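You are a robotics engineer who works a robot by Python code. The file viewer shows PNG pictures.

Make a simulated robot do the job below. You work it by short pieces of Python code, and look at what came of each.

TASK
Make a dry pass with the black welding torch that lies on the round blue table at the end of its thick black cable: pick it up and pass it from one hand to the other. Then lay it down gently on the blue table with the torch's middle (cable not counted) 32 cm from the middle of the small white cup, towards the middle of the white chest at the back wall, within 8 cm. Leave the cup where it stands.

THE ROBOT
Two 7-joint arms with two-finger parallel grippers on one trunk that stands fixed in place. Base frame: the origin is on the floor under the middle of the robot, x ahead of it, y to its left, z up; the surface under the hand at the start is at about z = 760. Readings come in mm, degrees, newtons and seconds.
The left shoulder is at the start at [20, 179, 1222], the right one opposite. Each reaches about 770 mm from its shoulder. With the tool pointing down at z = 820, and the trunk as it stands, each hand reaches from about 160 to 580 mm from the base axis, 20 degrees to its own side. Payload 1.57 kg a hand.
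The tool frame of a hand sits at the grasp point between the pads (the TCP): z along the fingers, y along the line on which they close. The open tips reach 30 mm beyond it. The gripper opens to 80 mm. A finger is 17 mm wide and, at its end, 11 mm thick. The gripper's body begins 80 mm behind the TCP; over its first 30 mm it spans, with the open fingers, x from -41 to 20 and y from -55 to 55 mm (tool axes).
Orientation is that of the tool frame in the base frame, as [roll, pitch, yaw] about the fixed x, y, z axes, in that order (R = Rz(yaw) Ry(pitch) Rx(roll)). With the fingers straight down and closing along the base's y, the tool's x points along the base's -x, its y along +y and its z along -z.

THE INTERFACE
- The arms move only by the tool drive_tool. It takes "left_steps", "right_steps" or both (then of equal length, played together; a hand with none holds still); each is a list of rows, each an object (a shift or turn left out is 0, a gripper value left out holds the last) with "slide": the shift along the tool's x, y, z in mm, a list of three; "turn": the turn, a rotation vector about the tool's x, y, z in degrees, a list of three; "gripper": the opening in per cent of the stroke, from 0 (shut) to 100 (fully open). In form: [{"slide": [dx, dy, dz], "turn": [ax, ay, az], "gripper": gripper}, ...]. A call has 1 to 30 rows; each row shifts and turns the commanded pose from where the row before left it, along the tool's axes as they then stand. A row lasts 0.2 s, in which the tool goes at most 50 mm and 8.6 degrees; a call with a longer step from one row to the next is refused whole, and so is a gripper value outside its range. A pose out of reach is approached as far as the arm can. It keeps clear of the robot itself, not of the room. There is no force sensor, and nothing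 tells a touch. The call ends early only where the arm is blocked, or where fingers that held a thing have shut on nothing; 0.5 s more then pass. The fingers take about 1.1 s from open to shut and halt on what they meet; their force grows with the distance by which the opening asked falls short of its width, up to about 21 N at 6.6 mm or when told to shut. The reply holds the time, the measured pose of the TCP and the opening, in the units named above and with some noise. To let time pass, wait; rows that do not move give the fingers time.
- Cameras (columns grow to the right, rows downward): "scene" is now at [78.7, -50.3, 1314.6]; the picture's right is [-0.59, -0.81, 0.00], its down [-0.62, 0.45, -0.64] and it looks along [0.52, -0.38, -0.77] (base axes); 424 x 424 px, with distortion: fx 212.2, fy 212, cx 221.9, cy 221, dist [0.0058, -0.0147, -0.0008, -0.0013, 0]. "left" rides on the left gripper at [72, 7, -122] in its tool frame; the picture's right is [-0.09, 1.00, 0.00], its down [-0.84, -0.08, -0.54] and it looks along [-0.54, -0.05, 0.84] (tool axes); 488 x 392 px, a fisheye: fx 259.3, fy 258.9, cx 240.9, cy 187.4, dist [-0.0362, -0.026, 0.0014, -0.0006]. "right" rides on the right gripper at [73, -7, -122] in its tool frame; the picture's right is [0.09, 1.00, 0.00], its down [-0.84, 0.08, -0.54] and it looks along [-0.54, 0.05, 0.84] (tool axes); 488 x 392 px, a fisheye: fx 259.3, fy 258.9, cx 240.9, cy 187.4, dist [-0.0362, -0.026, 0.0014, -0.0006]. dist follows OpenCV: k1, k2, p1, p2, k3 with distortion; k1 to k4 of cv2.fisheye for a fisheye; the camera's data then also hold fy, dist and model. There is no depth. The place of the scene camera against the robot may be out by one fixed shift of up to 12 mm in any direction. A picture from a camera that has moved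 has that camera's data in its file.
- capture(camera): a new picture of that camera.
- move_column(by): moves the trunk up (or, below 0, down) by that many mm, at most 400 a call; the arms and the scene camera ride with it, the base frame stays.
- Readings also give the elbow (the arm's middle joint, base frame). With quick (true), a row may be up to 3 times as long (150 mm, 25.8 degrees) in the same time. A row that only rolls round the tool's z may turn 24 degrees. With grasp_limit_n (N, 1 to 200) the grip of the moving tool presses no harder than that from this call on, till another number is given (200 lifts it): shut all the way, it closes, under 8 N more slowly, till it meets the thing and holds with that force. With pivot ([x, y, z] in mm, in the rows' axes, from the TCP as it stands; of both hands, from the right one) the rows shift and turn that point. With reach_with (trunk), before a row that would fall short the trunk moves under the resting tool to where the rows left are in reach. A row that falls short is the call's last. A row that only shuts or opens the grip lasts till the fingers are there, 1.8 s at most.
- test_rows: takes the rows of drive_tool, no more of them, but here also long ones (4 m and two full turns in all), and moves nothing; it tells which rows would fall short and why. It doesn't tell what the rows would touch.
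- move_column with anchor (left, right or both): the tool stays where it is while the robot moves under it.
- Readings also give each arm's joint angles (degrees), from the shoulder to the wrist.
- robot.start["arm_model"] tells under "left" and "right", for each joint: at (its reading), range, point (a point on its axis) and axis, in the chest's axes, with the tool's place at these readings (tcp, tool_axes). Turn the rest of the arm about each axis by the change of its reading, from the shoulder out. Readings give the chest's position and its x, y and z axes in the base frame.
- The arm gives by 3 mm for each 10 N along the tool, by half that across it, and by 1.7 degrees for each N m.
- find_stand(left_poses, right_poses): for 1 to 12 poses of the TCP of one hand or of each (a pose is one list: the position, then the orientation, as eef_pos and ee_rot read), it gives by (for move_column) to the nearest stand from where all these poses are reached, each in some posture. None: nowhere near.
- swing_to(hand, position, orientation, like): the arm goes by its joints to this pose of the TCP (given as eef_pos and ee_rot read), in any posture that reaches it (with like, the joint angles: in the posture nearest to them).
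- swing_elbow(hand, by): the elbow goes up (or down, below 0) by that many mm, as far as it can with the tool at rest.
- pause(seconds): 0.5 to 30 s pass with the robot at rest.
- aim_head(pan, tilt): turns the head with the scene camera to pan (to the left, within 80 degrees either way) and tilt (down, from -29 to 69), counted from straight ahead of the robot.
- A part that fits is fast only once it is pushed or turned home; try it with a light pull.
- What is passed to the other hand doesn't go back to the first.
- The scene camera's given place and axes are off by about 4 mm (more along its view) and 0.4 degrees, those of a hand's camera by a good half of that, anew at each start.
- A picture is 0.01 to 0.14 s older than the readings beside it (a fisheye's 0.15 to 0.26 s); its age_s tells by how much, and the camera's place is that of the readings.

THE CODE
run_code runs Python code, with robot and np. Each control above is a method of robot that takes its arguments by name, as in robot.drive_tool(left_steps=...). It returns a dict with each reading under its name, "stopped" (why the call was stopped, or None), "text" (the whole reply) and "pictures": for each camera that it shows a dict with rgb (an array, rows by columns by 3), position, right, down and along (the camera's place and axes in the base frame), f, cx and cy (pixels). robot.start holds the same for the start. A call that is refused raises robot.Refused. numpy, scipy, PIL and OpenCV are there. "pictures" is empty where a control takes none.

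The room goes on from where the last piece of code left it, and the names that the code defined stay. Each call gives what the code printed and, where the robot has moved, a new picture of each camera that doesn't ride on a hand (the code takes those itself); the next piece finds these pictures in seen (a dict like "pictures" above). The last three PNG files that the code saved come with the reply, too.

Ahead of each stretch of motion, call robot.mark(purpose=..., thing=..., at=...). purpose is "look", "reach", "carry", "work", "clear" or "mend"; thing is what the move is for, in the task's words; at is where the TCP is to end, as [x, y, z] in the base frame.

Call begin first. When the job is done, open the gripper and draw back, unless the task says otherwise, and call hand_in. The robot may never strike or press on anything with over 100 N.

Request:
begin()

```text
The code runs in /workdir/runs/start0.
t: 0.0
left_eef_pos: [422.2, -77.4, 1129.4]
left_ee_rot: [-179.9, 0.0, -179.9]
left_finger_gap: 79.7
left_joint angles: [97.9, 1.2, -77.1, 70.2, -86.8, 104.9, -109.7]
left_elbow: [309.6, 160.6, 1266.9]
right_eef_pos: [333.2, -447.3, 968.6]
right_ee_rot: [-180.0, 0.0, -179.8]
right_finger_gap: 80.3
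right_joint angles: [18.8, 80.0, -18.4, 96.5, 80.6, -91.8, 9.5]
right_elbow: [64.1, -464.1, 1176.2]
trunk travel left (down, up): [-275.0, 295.0]
chest position: [0.8, 0.6, 1220.6]
chest axes: [[1.0, 0.0004, 0.0], [-0.0004, 1.0, 0.0], [0.0, 0.0, 1.0]]
head pan, tilt: [-36.2, 50.3]
at 0 s; pictures: scene
```

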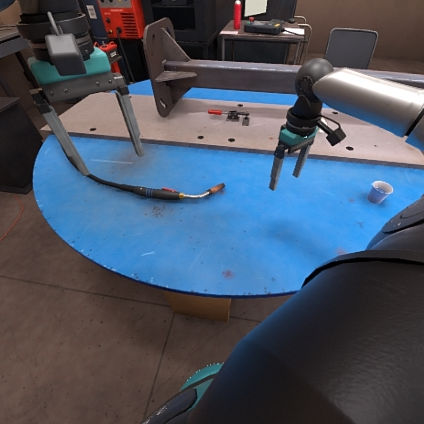

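```python
from PIL import Image
import cv2, json
print({k:(v if k not in('pictures',) else list(v.keys())) for k,v in robot.start.items()})
def show(p,name,s=2):
    im=Image.fromarray(p['rgb']); im=im.resize((im.width*s,im.height*s),Image.LANCZOS); im.save(name)
pics={}
for c in ['scene','left','right']:
    r=robot.capture(camera=c)
    p=r['pictures'][c]; pics[c]=p
    print(c,{k:v for k,v in p.items() if k!='rgb'})
    show(p,c+'.png',3 if c=='scene' else 2)
```

```text
{'stopped': None, 'text': 't: 0.0\nleft_eef_pos: [422.2, -77.4, 1129.4]\nleft_ee_rot: [-179.9, 0.0, -179.9]\nleft_finger_gap: 79.7\nleft_joint angles: [97.9, 1.2, -77.1, 70.2, -86.8, 104.9, -109.7]\nleft_elbow: [309.6, 160.6, 1266.9]\nright_eef_pos: [333.2, -447.3, 968.6]\nright_ee_rot: [-180.0, 0.0, -179.8]\nright_finger_gap: 80.3\nright_joint angles: [18.8, 80.0, -18.4, 96.5, 80.6, -91.8, 9.5]\nright_elbow: [64.1, -464.1, 1176.2]\ntrunk travel left (down, up): [-275.0, 295.0]\nchest position: [0.8, 0.6, 1220.6]\nchest axes: [[1.0, 0.0004, 0.0], [-0.0004, 1.0, 0.0], [0.0, 0.0, 1.0]]\nhead pan, tilt: [-36.2, 50.3]', 't': 0.0, 'left_eef_pos': [422.2, -77.4, 1129.4], 'left_ee_rot': [-179.9, 0.0, -179.9], 'left_finger_gap': 79.7, 'left_joint angles': [97.9, 1.2, -77.1, 70.2, -86.8, 104.9, -109.7], 'left_elbow': [309.6, 160.6, 1266.9], 'right_eef_pos': [333.2, -447.3, 968.6], 'right_ee_rot': [-180.0, 0.0, -179.8], 'right_finger_gap': 80.3, 'right_joint angles': [18.8, 80.0, -18.4, 96.5, 80.6, -91.8, 9.5], 'right_elbow': [64.1, -464.1, 1176.2], 'trunk travel left (down, up)': [-275.0, 295.0], 'chest position': [0.8, 0.6, 1220.6], 'chest axes': [[1.0, 0.0004, 0.0], [-0.0004, 1.0, 0.0], [0.0, 0.0, 1.0]], 'head pan, tilt': [-36.2, 50.3], 'pictures': ['scene', 'right', 'left'], 'arm_model': {'left': {'at': [97.89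, 1.2, -77.09, 70.2, -86.84, 104.92, -109.67], 'range': [[-66.0, 170.0], [-23.0, 147.0], [-147.0, 147.0], [2.0, 144.0], [-164.0, 164.0], [-115.0, 115.0], [-172.0, 172.0]], 'point': [[20.0, 113.2, 0.0], [20.0, 179.2, 0.0], [106.5, 181.1, 12.0], [308.1, 157.7, 46.3], [362.6, 89.4, 70.0], [422.1, -76.9, 117.0], [422.1, -76.9, 62.0]], 'axis': [[0.0, -1.0, 0.0], [-0.1373, 0.0, 0.9905], [-0.9903, -0.021, -0.1373], [0.1385, -0.2234, -0.9648], [-0.3256, 0.9098, -0.2574], [0.9415, 0.337, 0.0], [0.0, 0.0, 1.0]], 'slides': [False, False, False, False, False, False, False], 'tcp': [422.1, -76.9, -93.0], 'tool_axes': [[-1.0, -0.0004, 0.0], [-0.0004, 1.0, 0.0], [0.0, 0.0, -1.0]]}, 'right': {'at': [18.84, 79.98, -18.38, 96.51, 80.63, -91.83, 9.5], 'range': [[-66.0, 170.0], [-23.0, 147.0], [-147.0, 147.0], [2.0, 144.0], [-164.0, 164.0], [-115.0, 115.0], [-172.0, 172.0]], 'point': [[20.0, -113.2, 0.0], [20.0, -179.2, 0.0], [24.9, -265.2, -14.4], [64.6, -464.4, -47.6], [154.2, -477.7, -49.5], [334.3, -447.3, -43.8], [334.3, -447.3, -98.8]], 'axis': [[0.0, -1.0, 0.0], [-0.9464, 0.0, -0.323], [0.0562, -0.9847, -0.1647], [-0.0035, -0.1652, 0.9863], [0.9856, 0.1661, 0.0313], [0.1662, -0.9861, 0.0005], [-0.0006, -0.0006, -1.0]], 'slides': [False, False, False, False, False, False, False], 'tcp': [334.2, -447.4, -253.8], 'tool_axes': [[-1.0, -0.0011, 0.0006], [-0.0011, 1.0, -0.0006], [-0.0006, -0.0006, -1.0]]}}}
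scene {'position': array([  78.7,  -50.3, 1314.6]), 'right': array([-0.5905, -0.807 ,  0.    ]), 'down': array([-0.6211,  0.4545, -0.6385]), 'along': array([ 0.5153, -0.377 , -0.7696]), 'f': 212.2, 'cx': 221.9, 'cy': 221.0, 'fy': 212.0, 'dist': array([ 0.0058, -0.0147, -0.0008, -0.0013,  0.    ]), 'model': 'radial', 'age_s': 0.085}
left {'position': array([ 348.4,  -70.6, 1251.3]), 'right': array([ 9.280e-02,  9.957e-01, -3.000e-04]), 'down': array([ 0.8363, -0.0777,  0.5427]), 'along': array([ 0.5403, -0.0506, -0.8399]), 'f': 259.3, 'cx': 240.9, 'cy': 187.4, 'fy': 258.9, 'dist': array([-0.0362, -0.026 ,  0.0014, -0.0006]), 'model': 'fisheye', 'age_s': 0.235}
right {'position': array([ 262.3, -454.1, 1089.6]), 'right': array([-9.460e-02,  9.955e-01, -2.000e-04]), 'down': array([0.8373, 0.0797, 0.5409]), 'along': array([ 0.5385,  0.051 , -0.8411]), 'f': 259.3, 'cx': 240.9, 'cy': 187.4, 'fy': 258.9, 'dist': array([-0.0362, -0.026 ,  0.0014, -0.0006]), 'model': 'fisheye', 'age_s': 0.181}
at 0 s; pictures: scene.png, left.png, right.png
```

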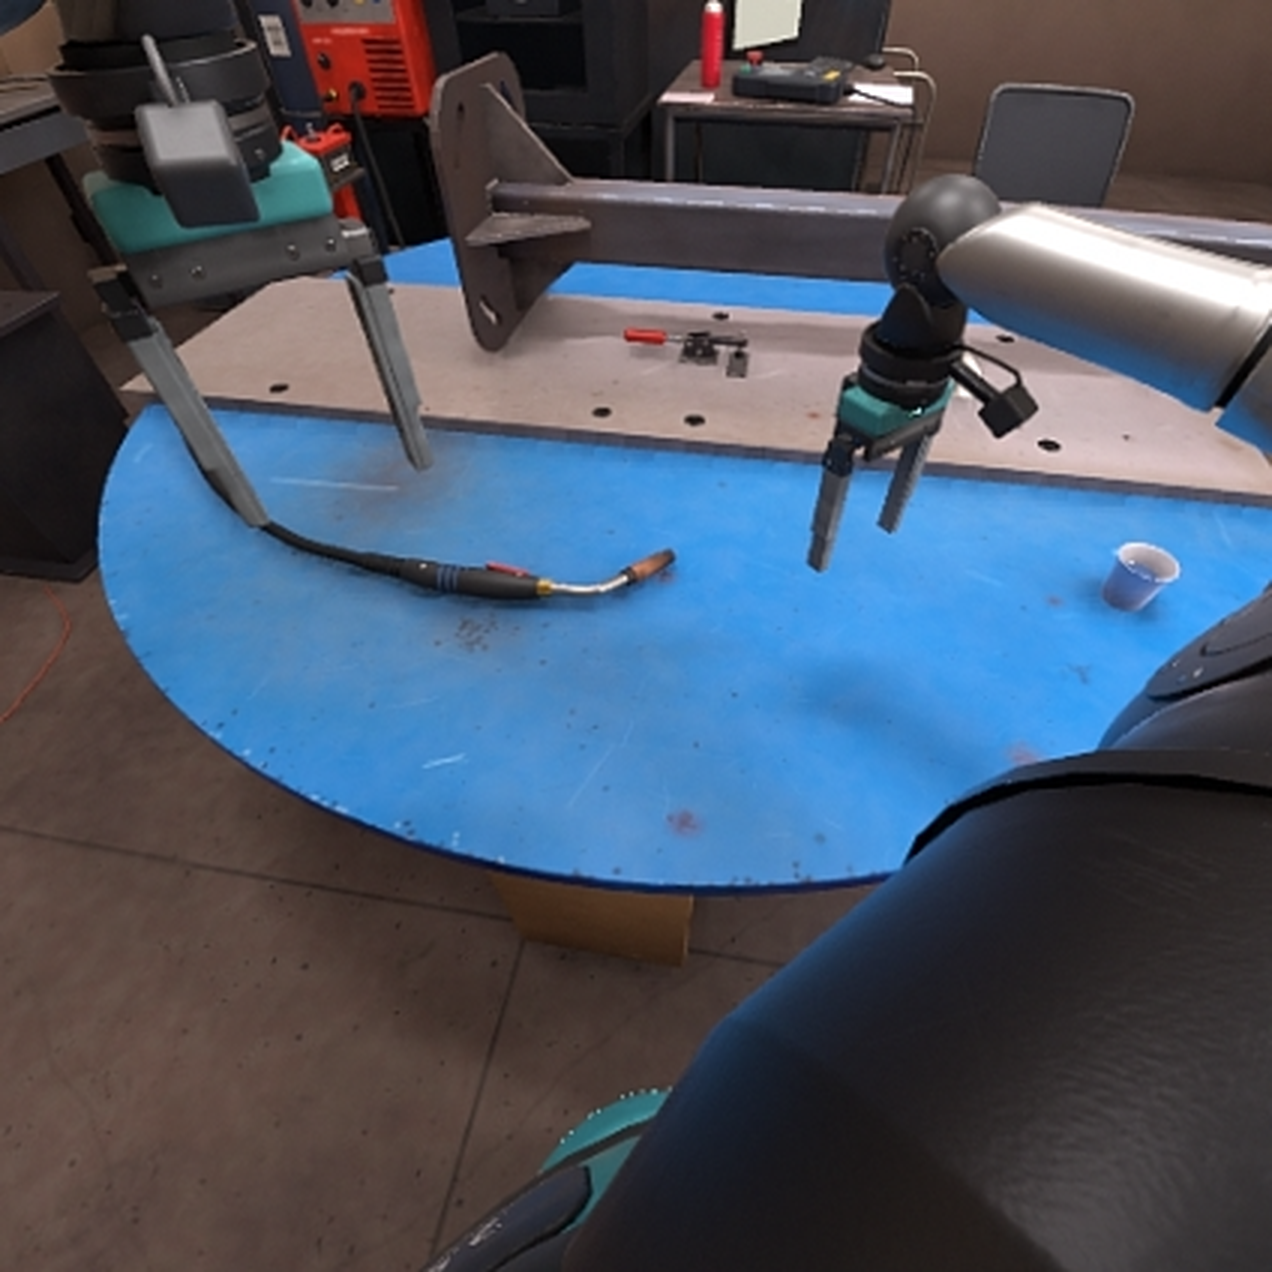

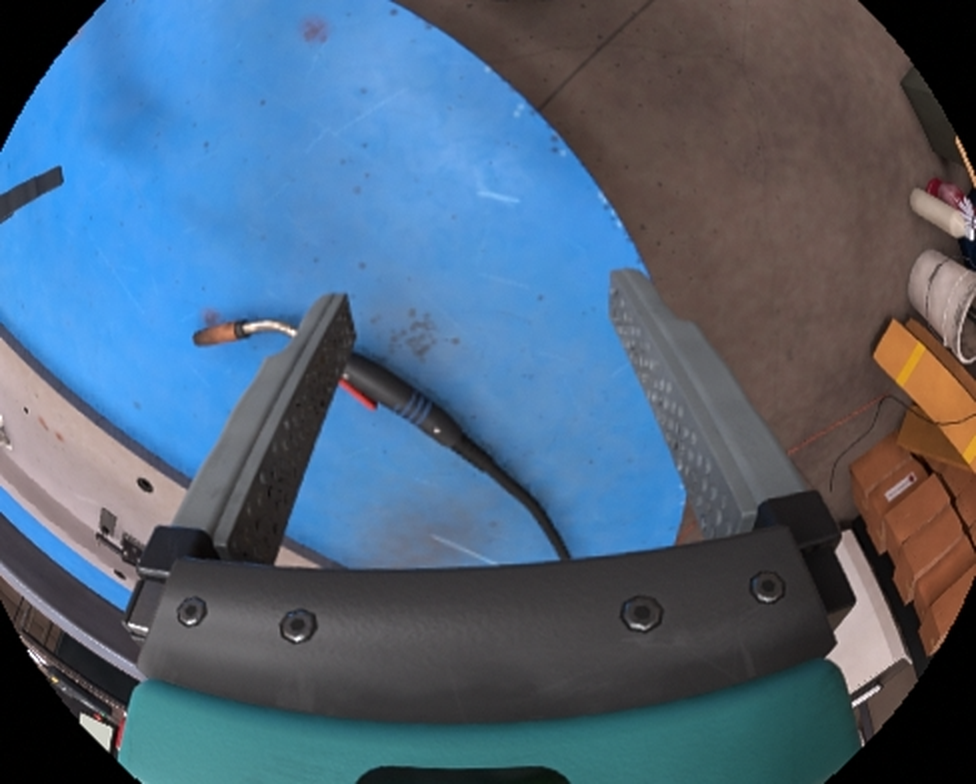

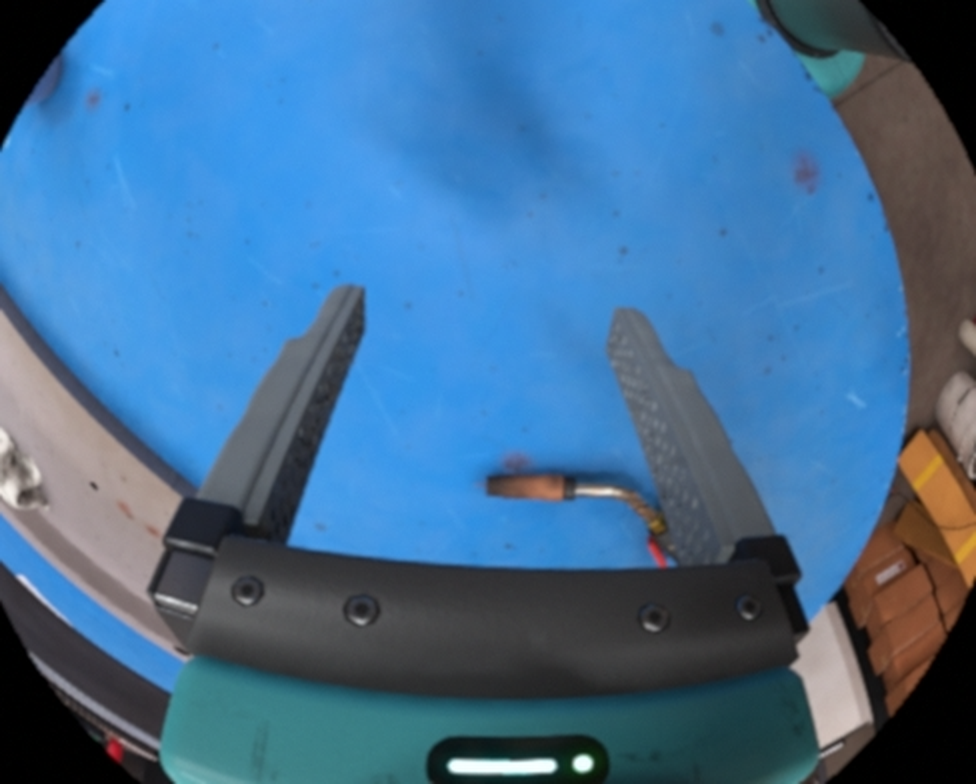

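```python
from scipy.spatial.transform import Rotation as Rot
def K(p): return np.array([[p['f'],0,p['cx']],[0,p.get('fy',p['f']),p['cy']],[0,0,1.]])
def Rc(p): return np.array([p['right'],p['down'],p['along']]).T
def ray(p,u,v):
    pt=np.array([[[u,v]]],float)
    if p['model']=='fisheye':
        xd=(u-p['cx'])/p['f']; yd=(v-p['cy'])/p['fy']; td=np.hypot(xd,yd); k=p['dist']
        ths=np.linspace(0,1.6,4000); f=ths*(1+k[0]*ths**2+k[1]*ths**4+k[2]*ths**6+k[3]*ths**8)
        im=np.argmax(f); th=np.interp(td,f[:im],ths[:im])
        d=np.array([np.sin(th)*xd/td,np.sin(th)*yd/td,np.cos(th)])
    else:
        n=cv2.undistortPoints(pt,K(p),np.array(p['dist']))[0,0]; d=np.array([n[0],n[1],1.])
    d=Rc(p)@d
    return np.array(p['position'],float),d/np.linalg.norm(d)
def onz(p,u,v,z):
    o,d=ray(p,u,v); return o+d*(z-o[2])/d[2]
def proj(p,P):
    c=Rc(p).T@(np.array(P,float)-p['position'])
    if p['model']=='fisheye':
        r=np.hypot(c[0],c[1]); th=np.arctan2(r,c[2]); k=p['dist']
        td=th*(1+k[0]*th**2+k[1]*th**4+k[2]*th**6+k[3]*th**8)
        return np.array([p['cx']+p['f']*td*c[0]/r,p['cy']+p['fy']*td*c[1]/r])
    return cv2.projectPoints(c[None],np.zeros(3),np.zeros(3),K(p),np.array(p['dist']))[0][0,0]
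def tri(obs):
    A=np.zeros((3,3));b=np.zeros(3);rs=[]
    for p,u,v in obs:
        o,d=ray(p,u,v); M=np.eye(3)-np.outer(d,d); A+=M;b+=M@o; rs.append((o,M))
    X=np.linalg.solve(A,b)
    return X,[round(float(np.linalg.norm(M@(X-o))),1) for o,M in rs]
np.set_printoptions(precision=1,suppress=True)
S,L,R=pics['scene'],pics['left'],pics['right']
def s3(u,v): return ((u+.5)/3-.5,(v+.5)/3-.5)
def s2(u,v): return ((u+.5)/2-.5,(v+.5)/2-.5)
print('tip',tri([(S,*s3(673,555)),(L,*s2(194,339)),(R,*s2(487,486))]))
print('stain',tri([(S,*s3(684,822)),(L,*s2(314,30)),(R,*s2(806,171))]))
print('nozzle base',tri([(S,*s3(627,577)),(L,*s2(243,329)),(R,*s2(570,488))]))
print('screw',tri([(S,*s3(423,566)),(L,*s2(436,430))]))
print('trigger end',tri([(S,*s3(487,566)),(L,*s2(376,407))]))
for n,uv in dict(cupbase=(1125,598),cuptop=(1147,562),brass=(543,588),hend=(400,568),c1=(330,552),c2=(268,524)).items():
    print(n,onz(S,*s3(*uv),760),onz(S,*s3(*uv),778))
for uv in [(850,535),(905,670),(860,620)]:
    print(ray(L,*s2(*uv))[1]*100)
for uv in [(830,610),(870,720),(810,700)]:
    print(ray(R,*s2(*uv))[1]*100)
def crop(p,box,name,s=6):
    im=Image.fromarray(p['rgb']).crop(box); im=im.resize((im.width*s,im.height*s),Image.BICUBIC); im.save(name)
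crop(S,(50,140,250,230),'a.png',6)
crop(L,(80,130,310,300),'b.png',5)
crop(L,(380,180,488,392),'c.png',5)
```

```text
tip (array([ 565.7, -421.2,  788.7]), [4.0, 2.7, 2.9])
stain (array([ 273.4, -218.7,  772.3]), [6.6, 5.6, 3.9])
nozzle base (array([ 563.4, -351.2,  788.8]), [5.3, 2.5, 3.4])
screw (array([ 684. , -150.7,  828.6]), [0.1, 0.1])
trigger end (array([ 661.4, -214.6,  811.1]), [0.3, 0.3])
cupbase [ 199.3 -844.5  760. ] [ 195.4 -818.7  778. ]
cuptop [ 217.9 -932.8  760. ] [ 213.3 -904.2  778. ]
brass [ 641.8 -270.   760. ] [ 623.5 -262.8  778. ]
hend [ 783.2 -139.4  760. ] [ 760.3 -136.5  778. ]
c1 [867.9 -76.6 760. ] [842.3 -75.7 778. ]
c2 [977.7 -26.2 760. ] [948.5 -27.  778. ]
[ 67.7  59.8 -43. ]
[ 74.5  65.5 -12.6]
[ 75.2  59.6 -28.1]
[ 65.   68.2 -33.5]
[68.1 72.8 -7.5]
[ 74.   64.5 -19. ]
at 0 s; pictures: a.png, b.png, c.png
```

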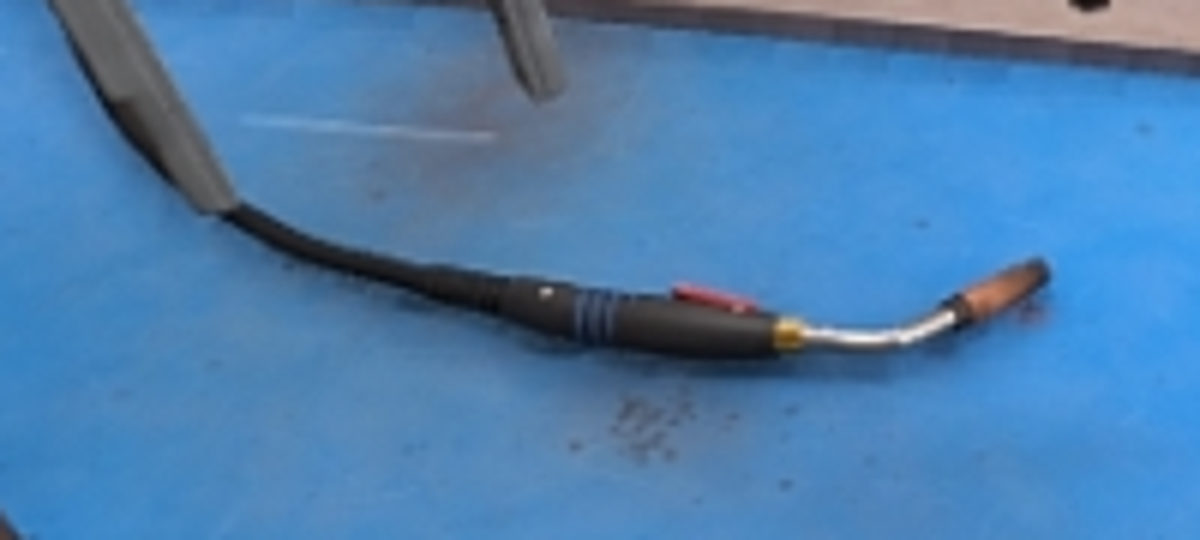

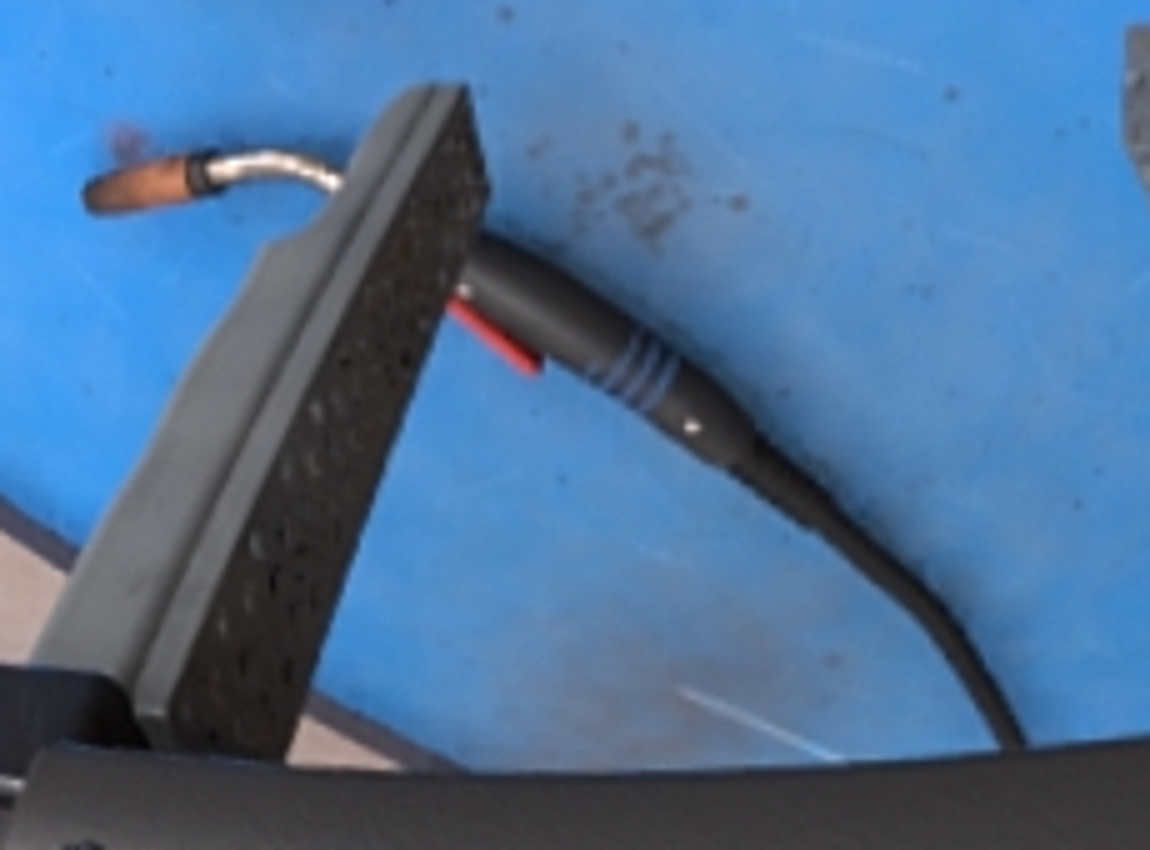

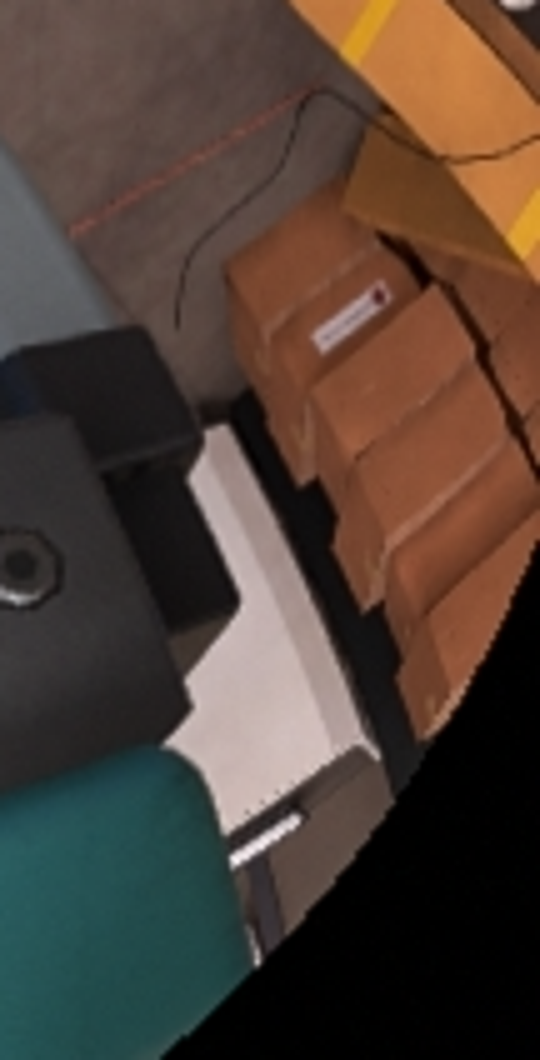

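```python
robot.mark(purpose="look",thing="white chest at the back wall",at=robot.start['left_eef_pos'])
r=robot.aim_head(pan=15,tilt=15)
print(r['text'])
S2=robot.capture(camera='scene')['pictures']['scene']
print({k:v for k,v in S2.items() if k!='rgb'})
show(S2,'scene.png',3)
```

```text
t: 1.6
left_eef_pos: [422.2, -77.5, 1129.4]
left_ee_rot: [-179.9, 0.0, -179.9]
left_finger_gap: 79.7
left_joint angles: [97.9, 1.2, -77.1, 70.2, -86.8, 104.9, -109.7]
left_elbow: [309.6, 160.6, 1266.9]
right_eef_pos: [333.0, -447.4, 968.6]
right_ee_rot: [-180.0, 0.0, -179.8]
right_finger_gap: 80.3
right_joint angles: [18.8, 80.0, -18.4, 96.5, 80.6, -91.8, 9.5]
right_elbow: [64.1, -464.1, 1176.2]
trunk travel left (down, up): [-275.0, 295.0]
chest position: [0.8, 0.6, 1220.6]
chest axes: [[1.0, 0.0, 0.0], [0.0, 1.0, 0.0], [0.0, 0.0, 1.0]]
head pan, tilt: [15.1, 15.0]
{'position': array([ 112.6,   27.6, 1375.6]), 'right': array([ 0.3, -1. ,  0. ]), 'down': array([-0.2, -0.1, -1. ]), 'along': array([ 0.9,  0.3, -0.3]), 'f': 212.2, 'cx': 221.9, 'cy': 221.0, 'fy': 212.0, 'dist': array([ 0., -0., -0., -0.,  0.]), 'model': 'radial', 'age_s': 0.078}
at 2 s; pictures: scene, scene.png
```

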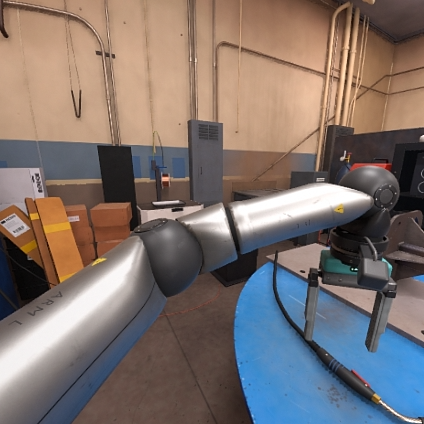

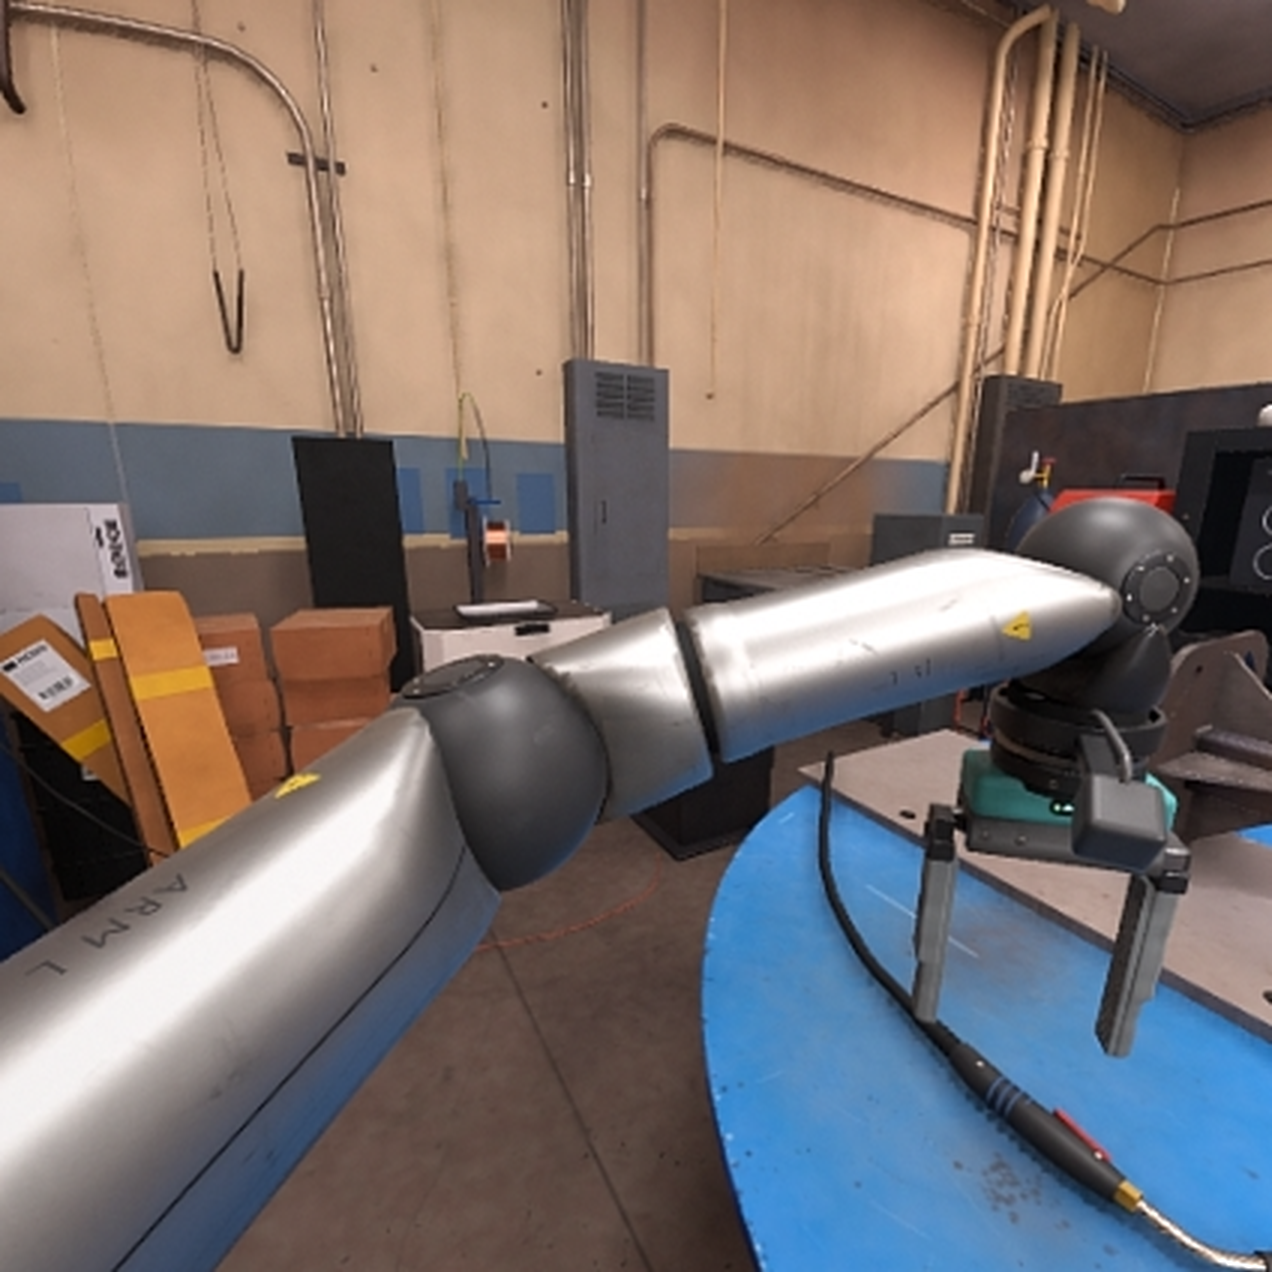

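```python
crop(S2,(120,180,220,240),'a.png',10)
crop(S2,(260,240,424,424),'b.png',6)
crop(R,(380,270,460,392),'c.png',8)
print(np.array2string(Rc(S2),precision=4))
```

```text
[[ 0.2601 -0.2493  0.9328]
 [-0.9656 -0.0672  0.2513]
 [ 0.     -0.9661 -0.2582]]
at 2 s; pictures: a.png, b.png, c.png
```

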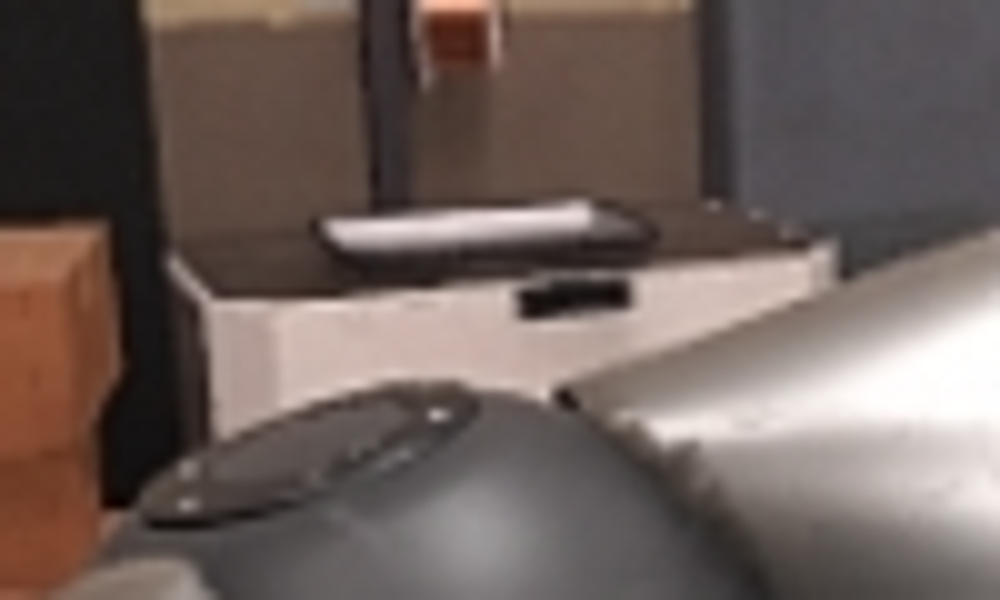

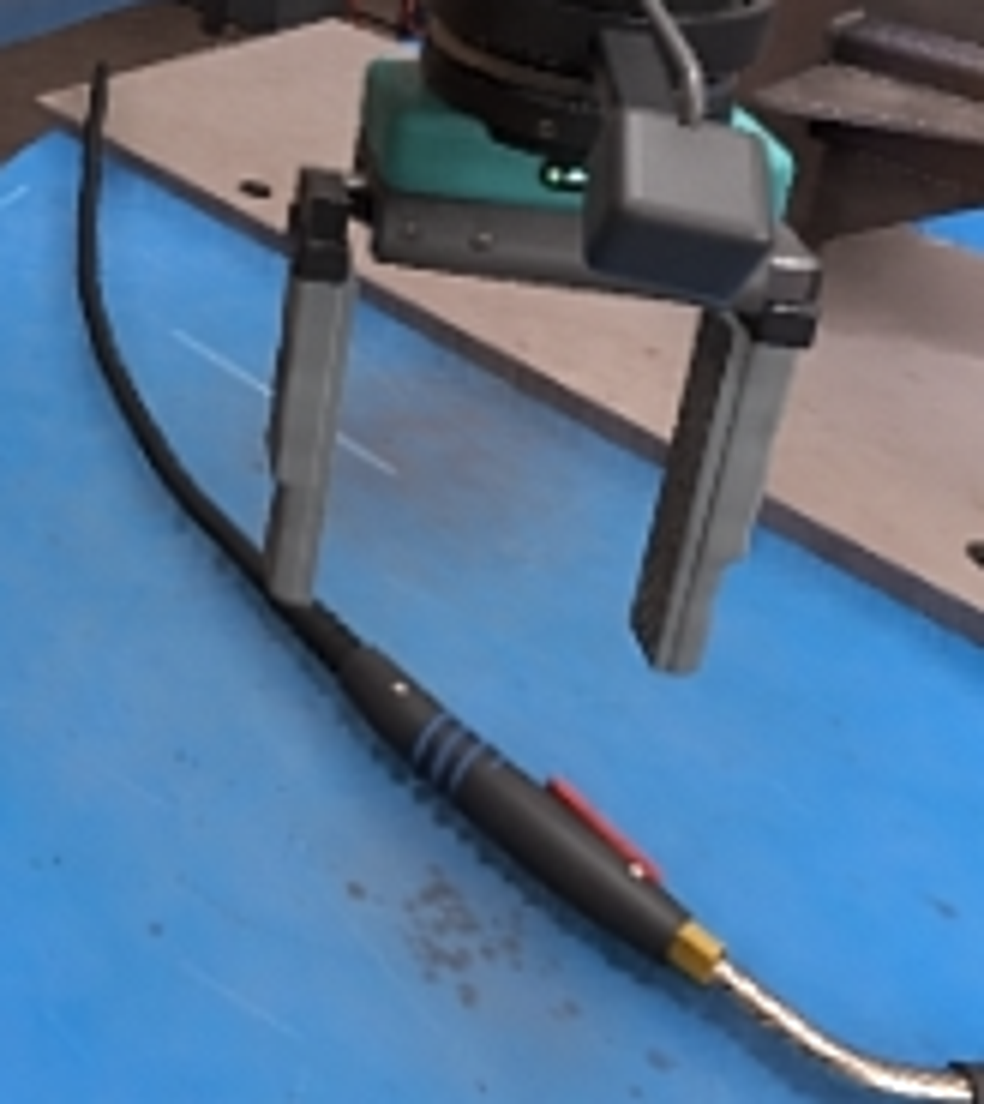

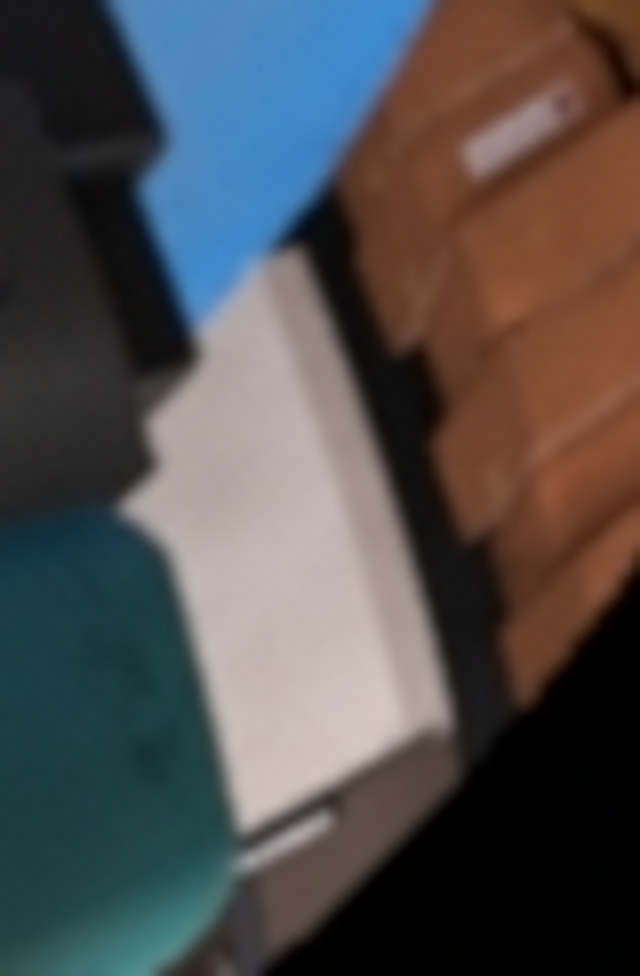

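```python
def cp(x0,y0,s): return lambda u,v:(x0+(u+.5)/s-.5,y0+(v+.5)/s-.5)
a2=cp(120,180,10); b2=cp(260,240,6); cR=cp(380,270,8); cL=cp(380,180,5); aS=cp(50,140,6); bL=cp(80,130,5)
X,e=tri([(S2,*a2(212,300)),(L,*cL(372,750)),(R,*cR(445,730))]); print('chest corner',X,e)
print('floor corner',onz(L,*cL(228,424),0),onz(L,*cL(228,424),60))
for uv in [(212,300),(835,243),(172,258),(715,205)]:
    print(onz(S2,*a2(*uv),X[2]))
print('screw1',tri([(S,*aS(546,291)),(L,*bL(692,427)),(S2,*b2(399,688))]))
print('screw2',tri([(S,*aS(738,308)),(L,*bL(464,290)),(S2,*b2(636,871))]))
print('trig',tri([(S,*aS(675,290)),(L,*bL(538,370)),(S2,*b2(553,783))]))
print('brass',tri([(S,*aS(789,334)),(S2,*b2(697,951)),(R,*s2(657,524))]))
print('scratch end',tri([(S,*aS(495,136)),(L,*bL(845,760)),(S2,*b2(397,473))]))
print('scratch end2',tri([(S,*aS(495,136)),(L,*bL(678,688)),(S2,*b2(397,473))]))
print('spot',tri([(S,*aS(576,445)),(L,*bL(739,203)),(S2,*b2(356,889))]))
print('spot',tri([(S,*aS(790,409)),(L,*bL(538,150)),(S2,*b2(660,1058))]))
print('stain LR',tri([(L,*s2(314,30)),(R,*s2(806,171))]))
print('stain2 LR',tri([(L,*bL(128,143)),(R,*s2(516,461))]))
print('tip LR',tri([(L,*bL(84,198)),(R,*s2(487,486))]))
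for uv in [(100,65),(92,150),(88,280),(125,400),(200,510),(290,605),(355,665)]:
    print(onz(S2,*b2(*uv),770),onz(S2,*b2(*uv),790))
```

```text
chest corner [2029.4 1440.4  916.3] [7.6, 12.9, 5.3]
floor corner [2264.5 1646.4    0. ] [2172.6 1564.1   60. ]
[1999.1 1416.1  916.3]
[2484.2  901.   916.3]
[2191.6 1605.5  916.3]
[2706.9 1150.9  916.3]
screw1 (array([ 694.7, -150.1,  817.9]), [3.6, 2.7, 5.2])
screw2 (array([ 612.2, -231.4,  823.2]), [2.7, 2.8, 5.2])
trig (array([ 666.8, -215.1,  805.9]), [2.8, 2.5, 4.8])
brass (array([ 608. , -257.4,  789. ]), [4.3, 1.9, 3.1])
scratch end (array([ 609.5, -110.2, 1014.2]), [41.9, 43.9, 8.5])
scratch end2 (array([ 913.6, -193. ,  782. ]), [3.7, 3.7, 5.9])
spot (array([ 604.4, -120.1,  786.7]), [3.2, 2.7, 5.0])
spot (array([ 571.6, -223.9,  774. ]), [11.8, 19.5, 8.3])
stain LR (array([ 270. , -219.4,  767.9]), [2.9, 2.9])
stain2 LR (array([ 547. , -399.7,  773.3]), [1.1, 1.1])
tip LR (array([ 562.8, -422.7,  790.1]), [2.0, 2.0])
[1601.7   19.   770. ] [1552.6   19.3  790. ]
[1366.9   22.3  770. ] [1325.5   22.4  790. ]
[1115.2   18.9  770. ] [1082.1   19.2  790. ]
[958.8 -12.2 770. ] [930.8 -10.9 790. ]
[856.4 -59.9 770. ] [831.8 -57.  790. ]
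[ 788.7 -107.7  770. ] [ 766.4 -103.3  790. ]
[ 752.8 -138.3  770. ] [ 731.7 -132.8  790. ]
at 2 s; pictures: none, as the robot has not moved
```

```python
def projN(p,P):
    c=(np.asarray(P,float)-p['position'])@Rc(p)
    if p['model']=='fisheye':
        r=np.hypot(c[...,0],c[...,1])+1e-9; th=np.arctan2(r,c[...,2]); k=p['dist']
        td=th*(1+k[0]*th**2+k[1]*th**4+k[2]*th**6+k[3]*th**8); td=np.where(th>1.35,9,td)
        return np.stack([p['cx']+p['f']*td*c[...,0]/r,p['cy']+p['fy']*td*c[...,1]/r],-1)
    x=c[...,0]/c[...,2];y=c[...,1]/c[...,2];r2=x*x+y*y;k1,k2,p1,p2,k3=p['dist']
    f=1+k1*r2+k2*r2**2
    xd=x*f+2*p1*x*y+p2*(r2+2*x*x); yd=y*f+p1*(r2+2*y*y)+2*p2*x*y
    bad=(c[...,2]<=0)|(r2>2.6)
    return np.stack([np.where(bad,-99,p['cx']+p['f']*xd),p['cy']+p['fy']*yd],-1)
def ortho(p,z,xr,yr,s=1.0,grid=100):
    xs=np.arange(xr[1],xr[0],-1/s); ys=np.arange(yr[1],yr[0],-1/s)
    Xg,Yg=np.meshgrid(xs,ys,indexing='ij'); uv=projN(p,np.stack([Xg,Yg,np.full_like(Xg,z)],-1)).astype(np.float32)
    im=cv2.remap(p['rgb'],uv[...,0],uv[...,1],cv2.INTER_CUBIC).copy()
    if grid:
        for x in range(int(np.ceil(xr[0]/grid))*grid,xr[1]+1,grid):
            cv2.putText(im,str(x),(2,int((xr[1]-x)*s)),0,0.45,(255,255,0),1)
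            for y in range(int(np.ceil(yr[0]/grid))*grid,yr[1]+1,grid):
                cv2.drawMarker(im,(int((yr[1]-y)*s),int((xr[1]-x)*s)),(255,255,0),0,6,1)
        for y in range(int(np.ceil(yr[0]/grid))*grid,yr[1]+1,grid): cv2.putText(im,str(y),(int((yr[1]-y)*s),12),0,0.45,(255,255,0),1)
    return im
for n,p in (('a',S),('b',L),('c',R)):
    Image.fromarray(ortho(p,760,(100,1000),(-950,150),1.2)).save(n+'.png')
```

```text
at 2 s; pictures: a.png, b.png, c.png
```

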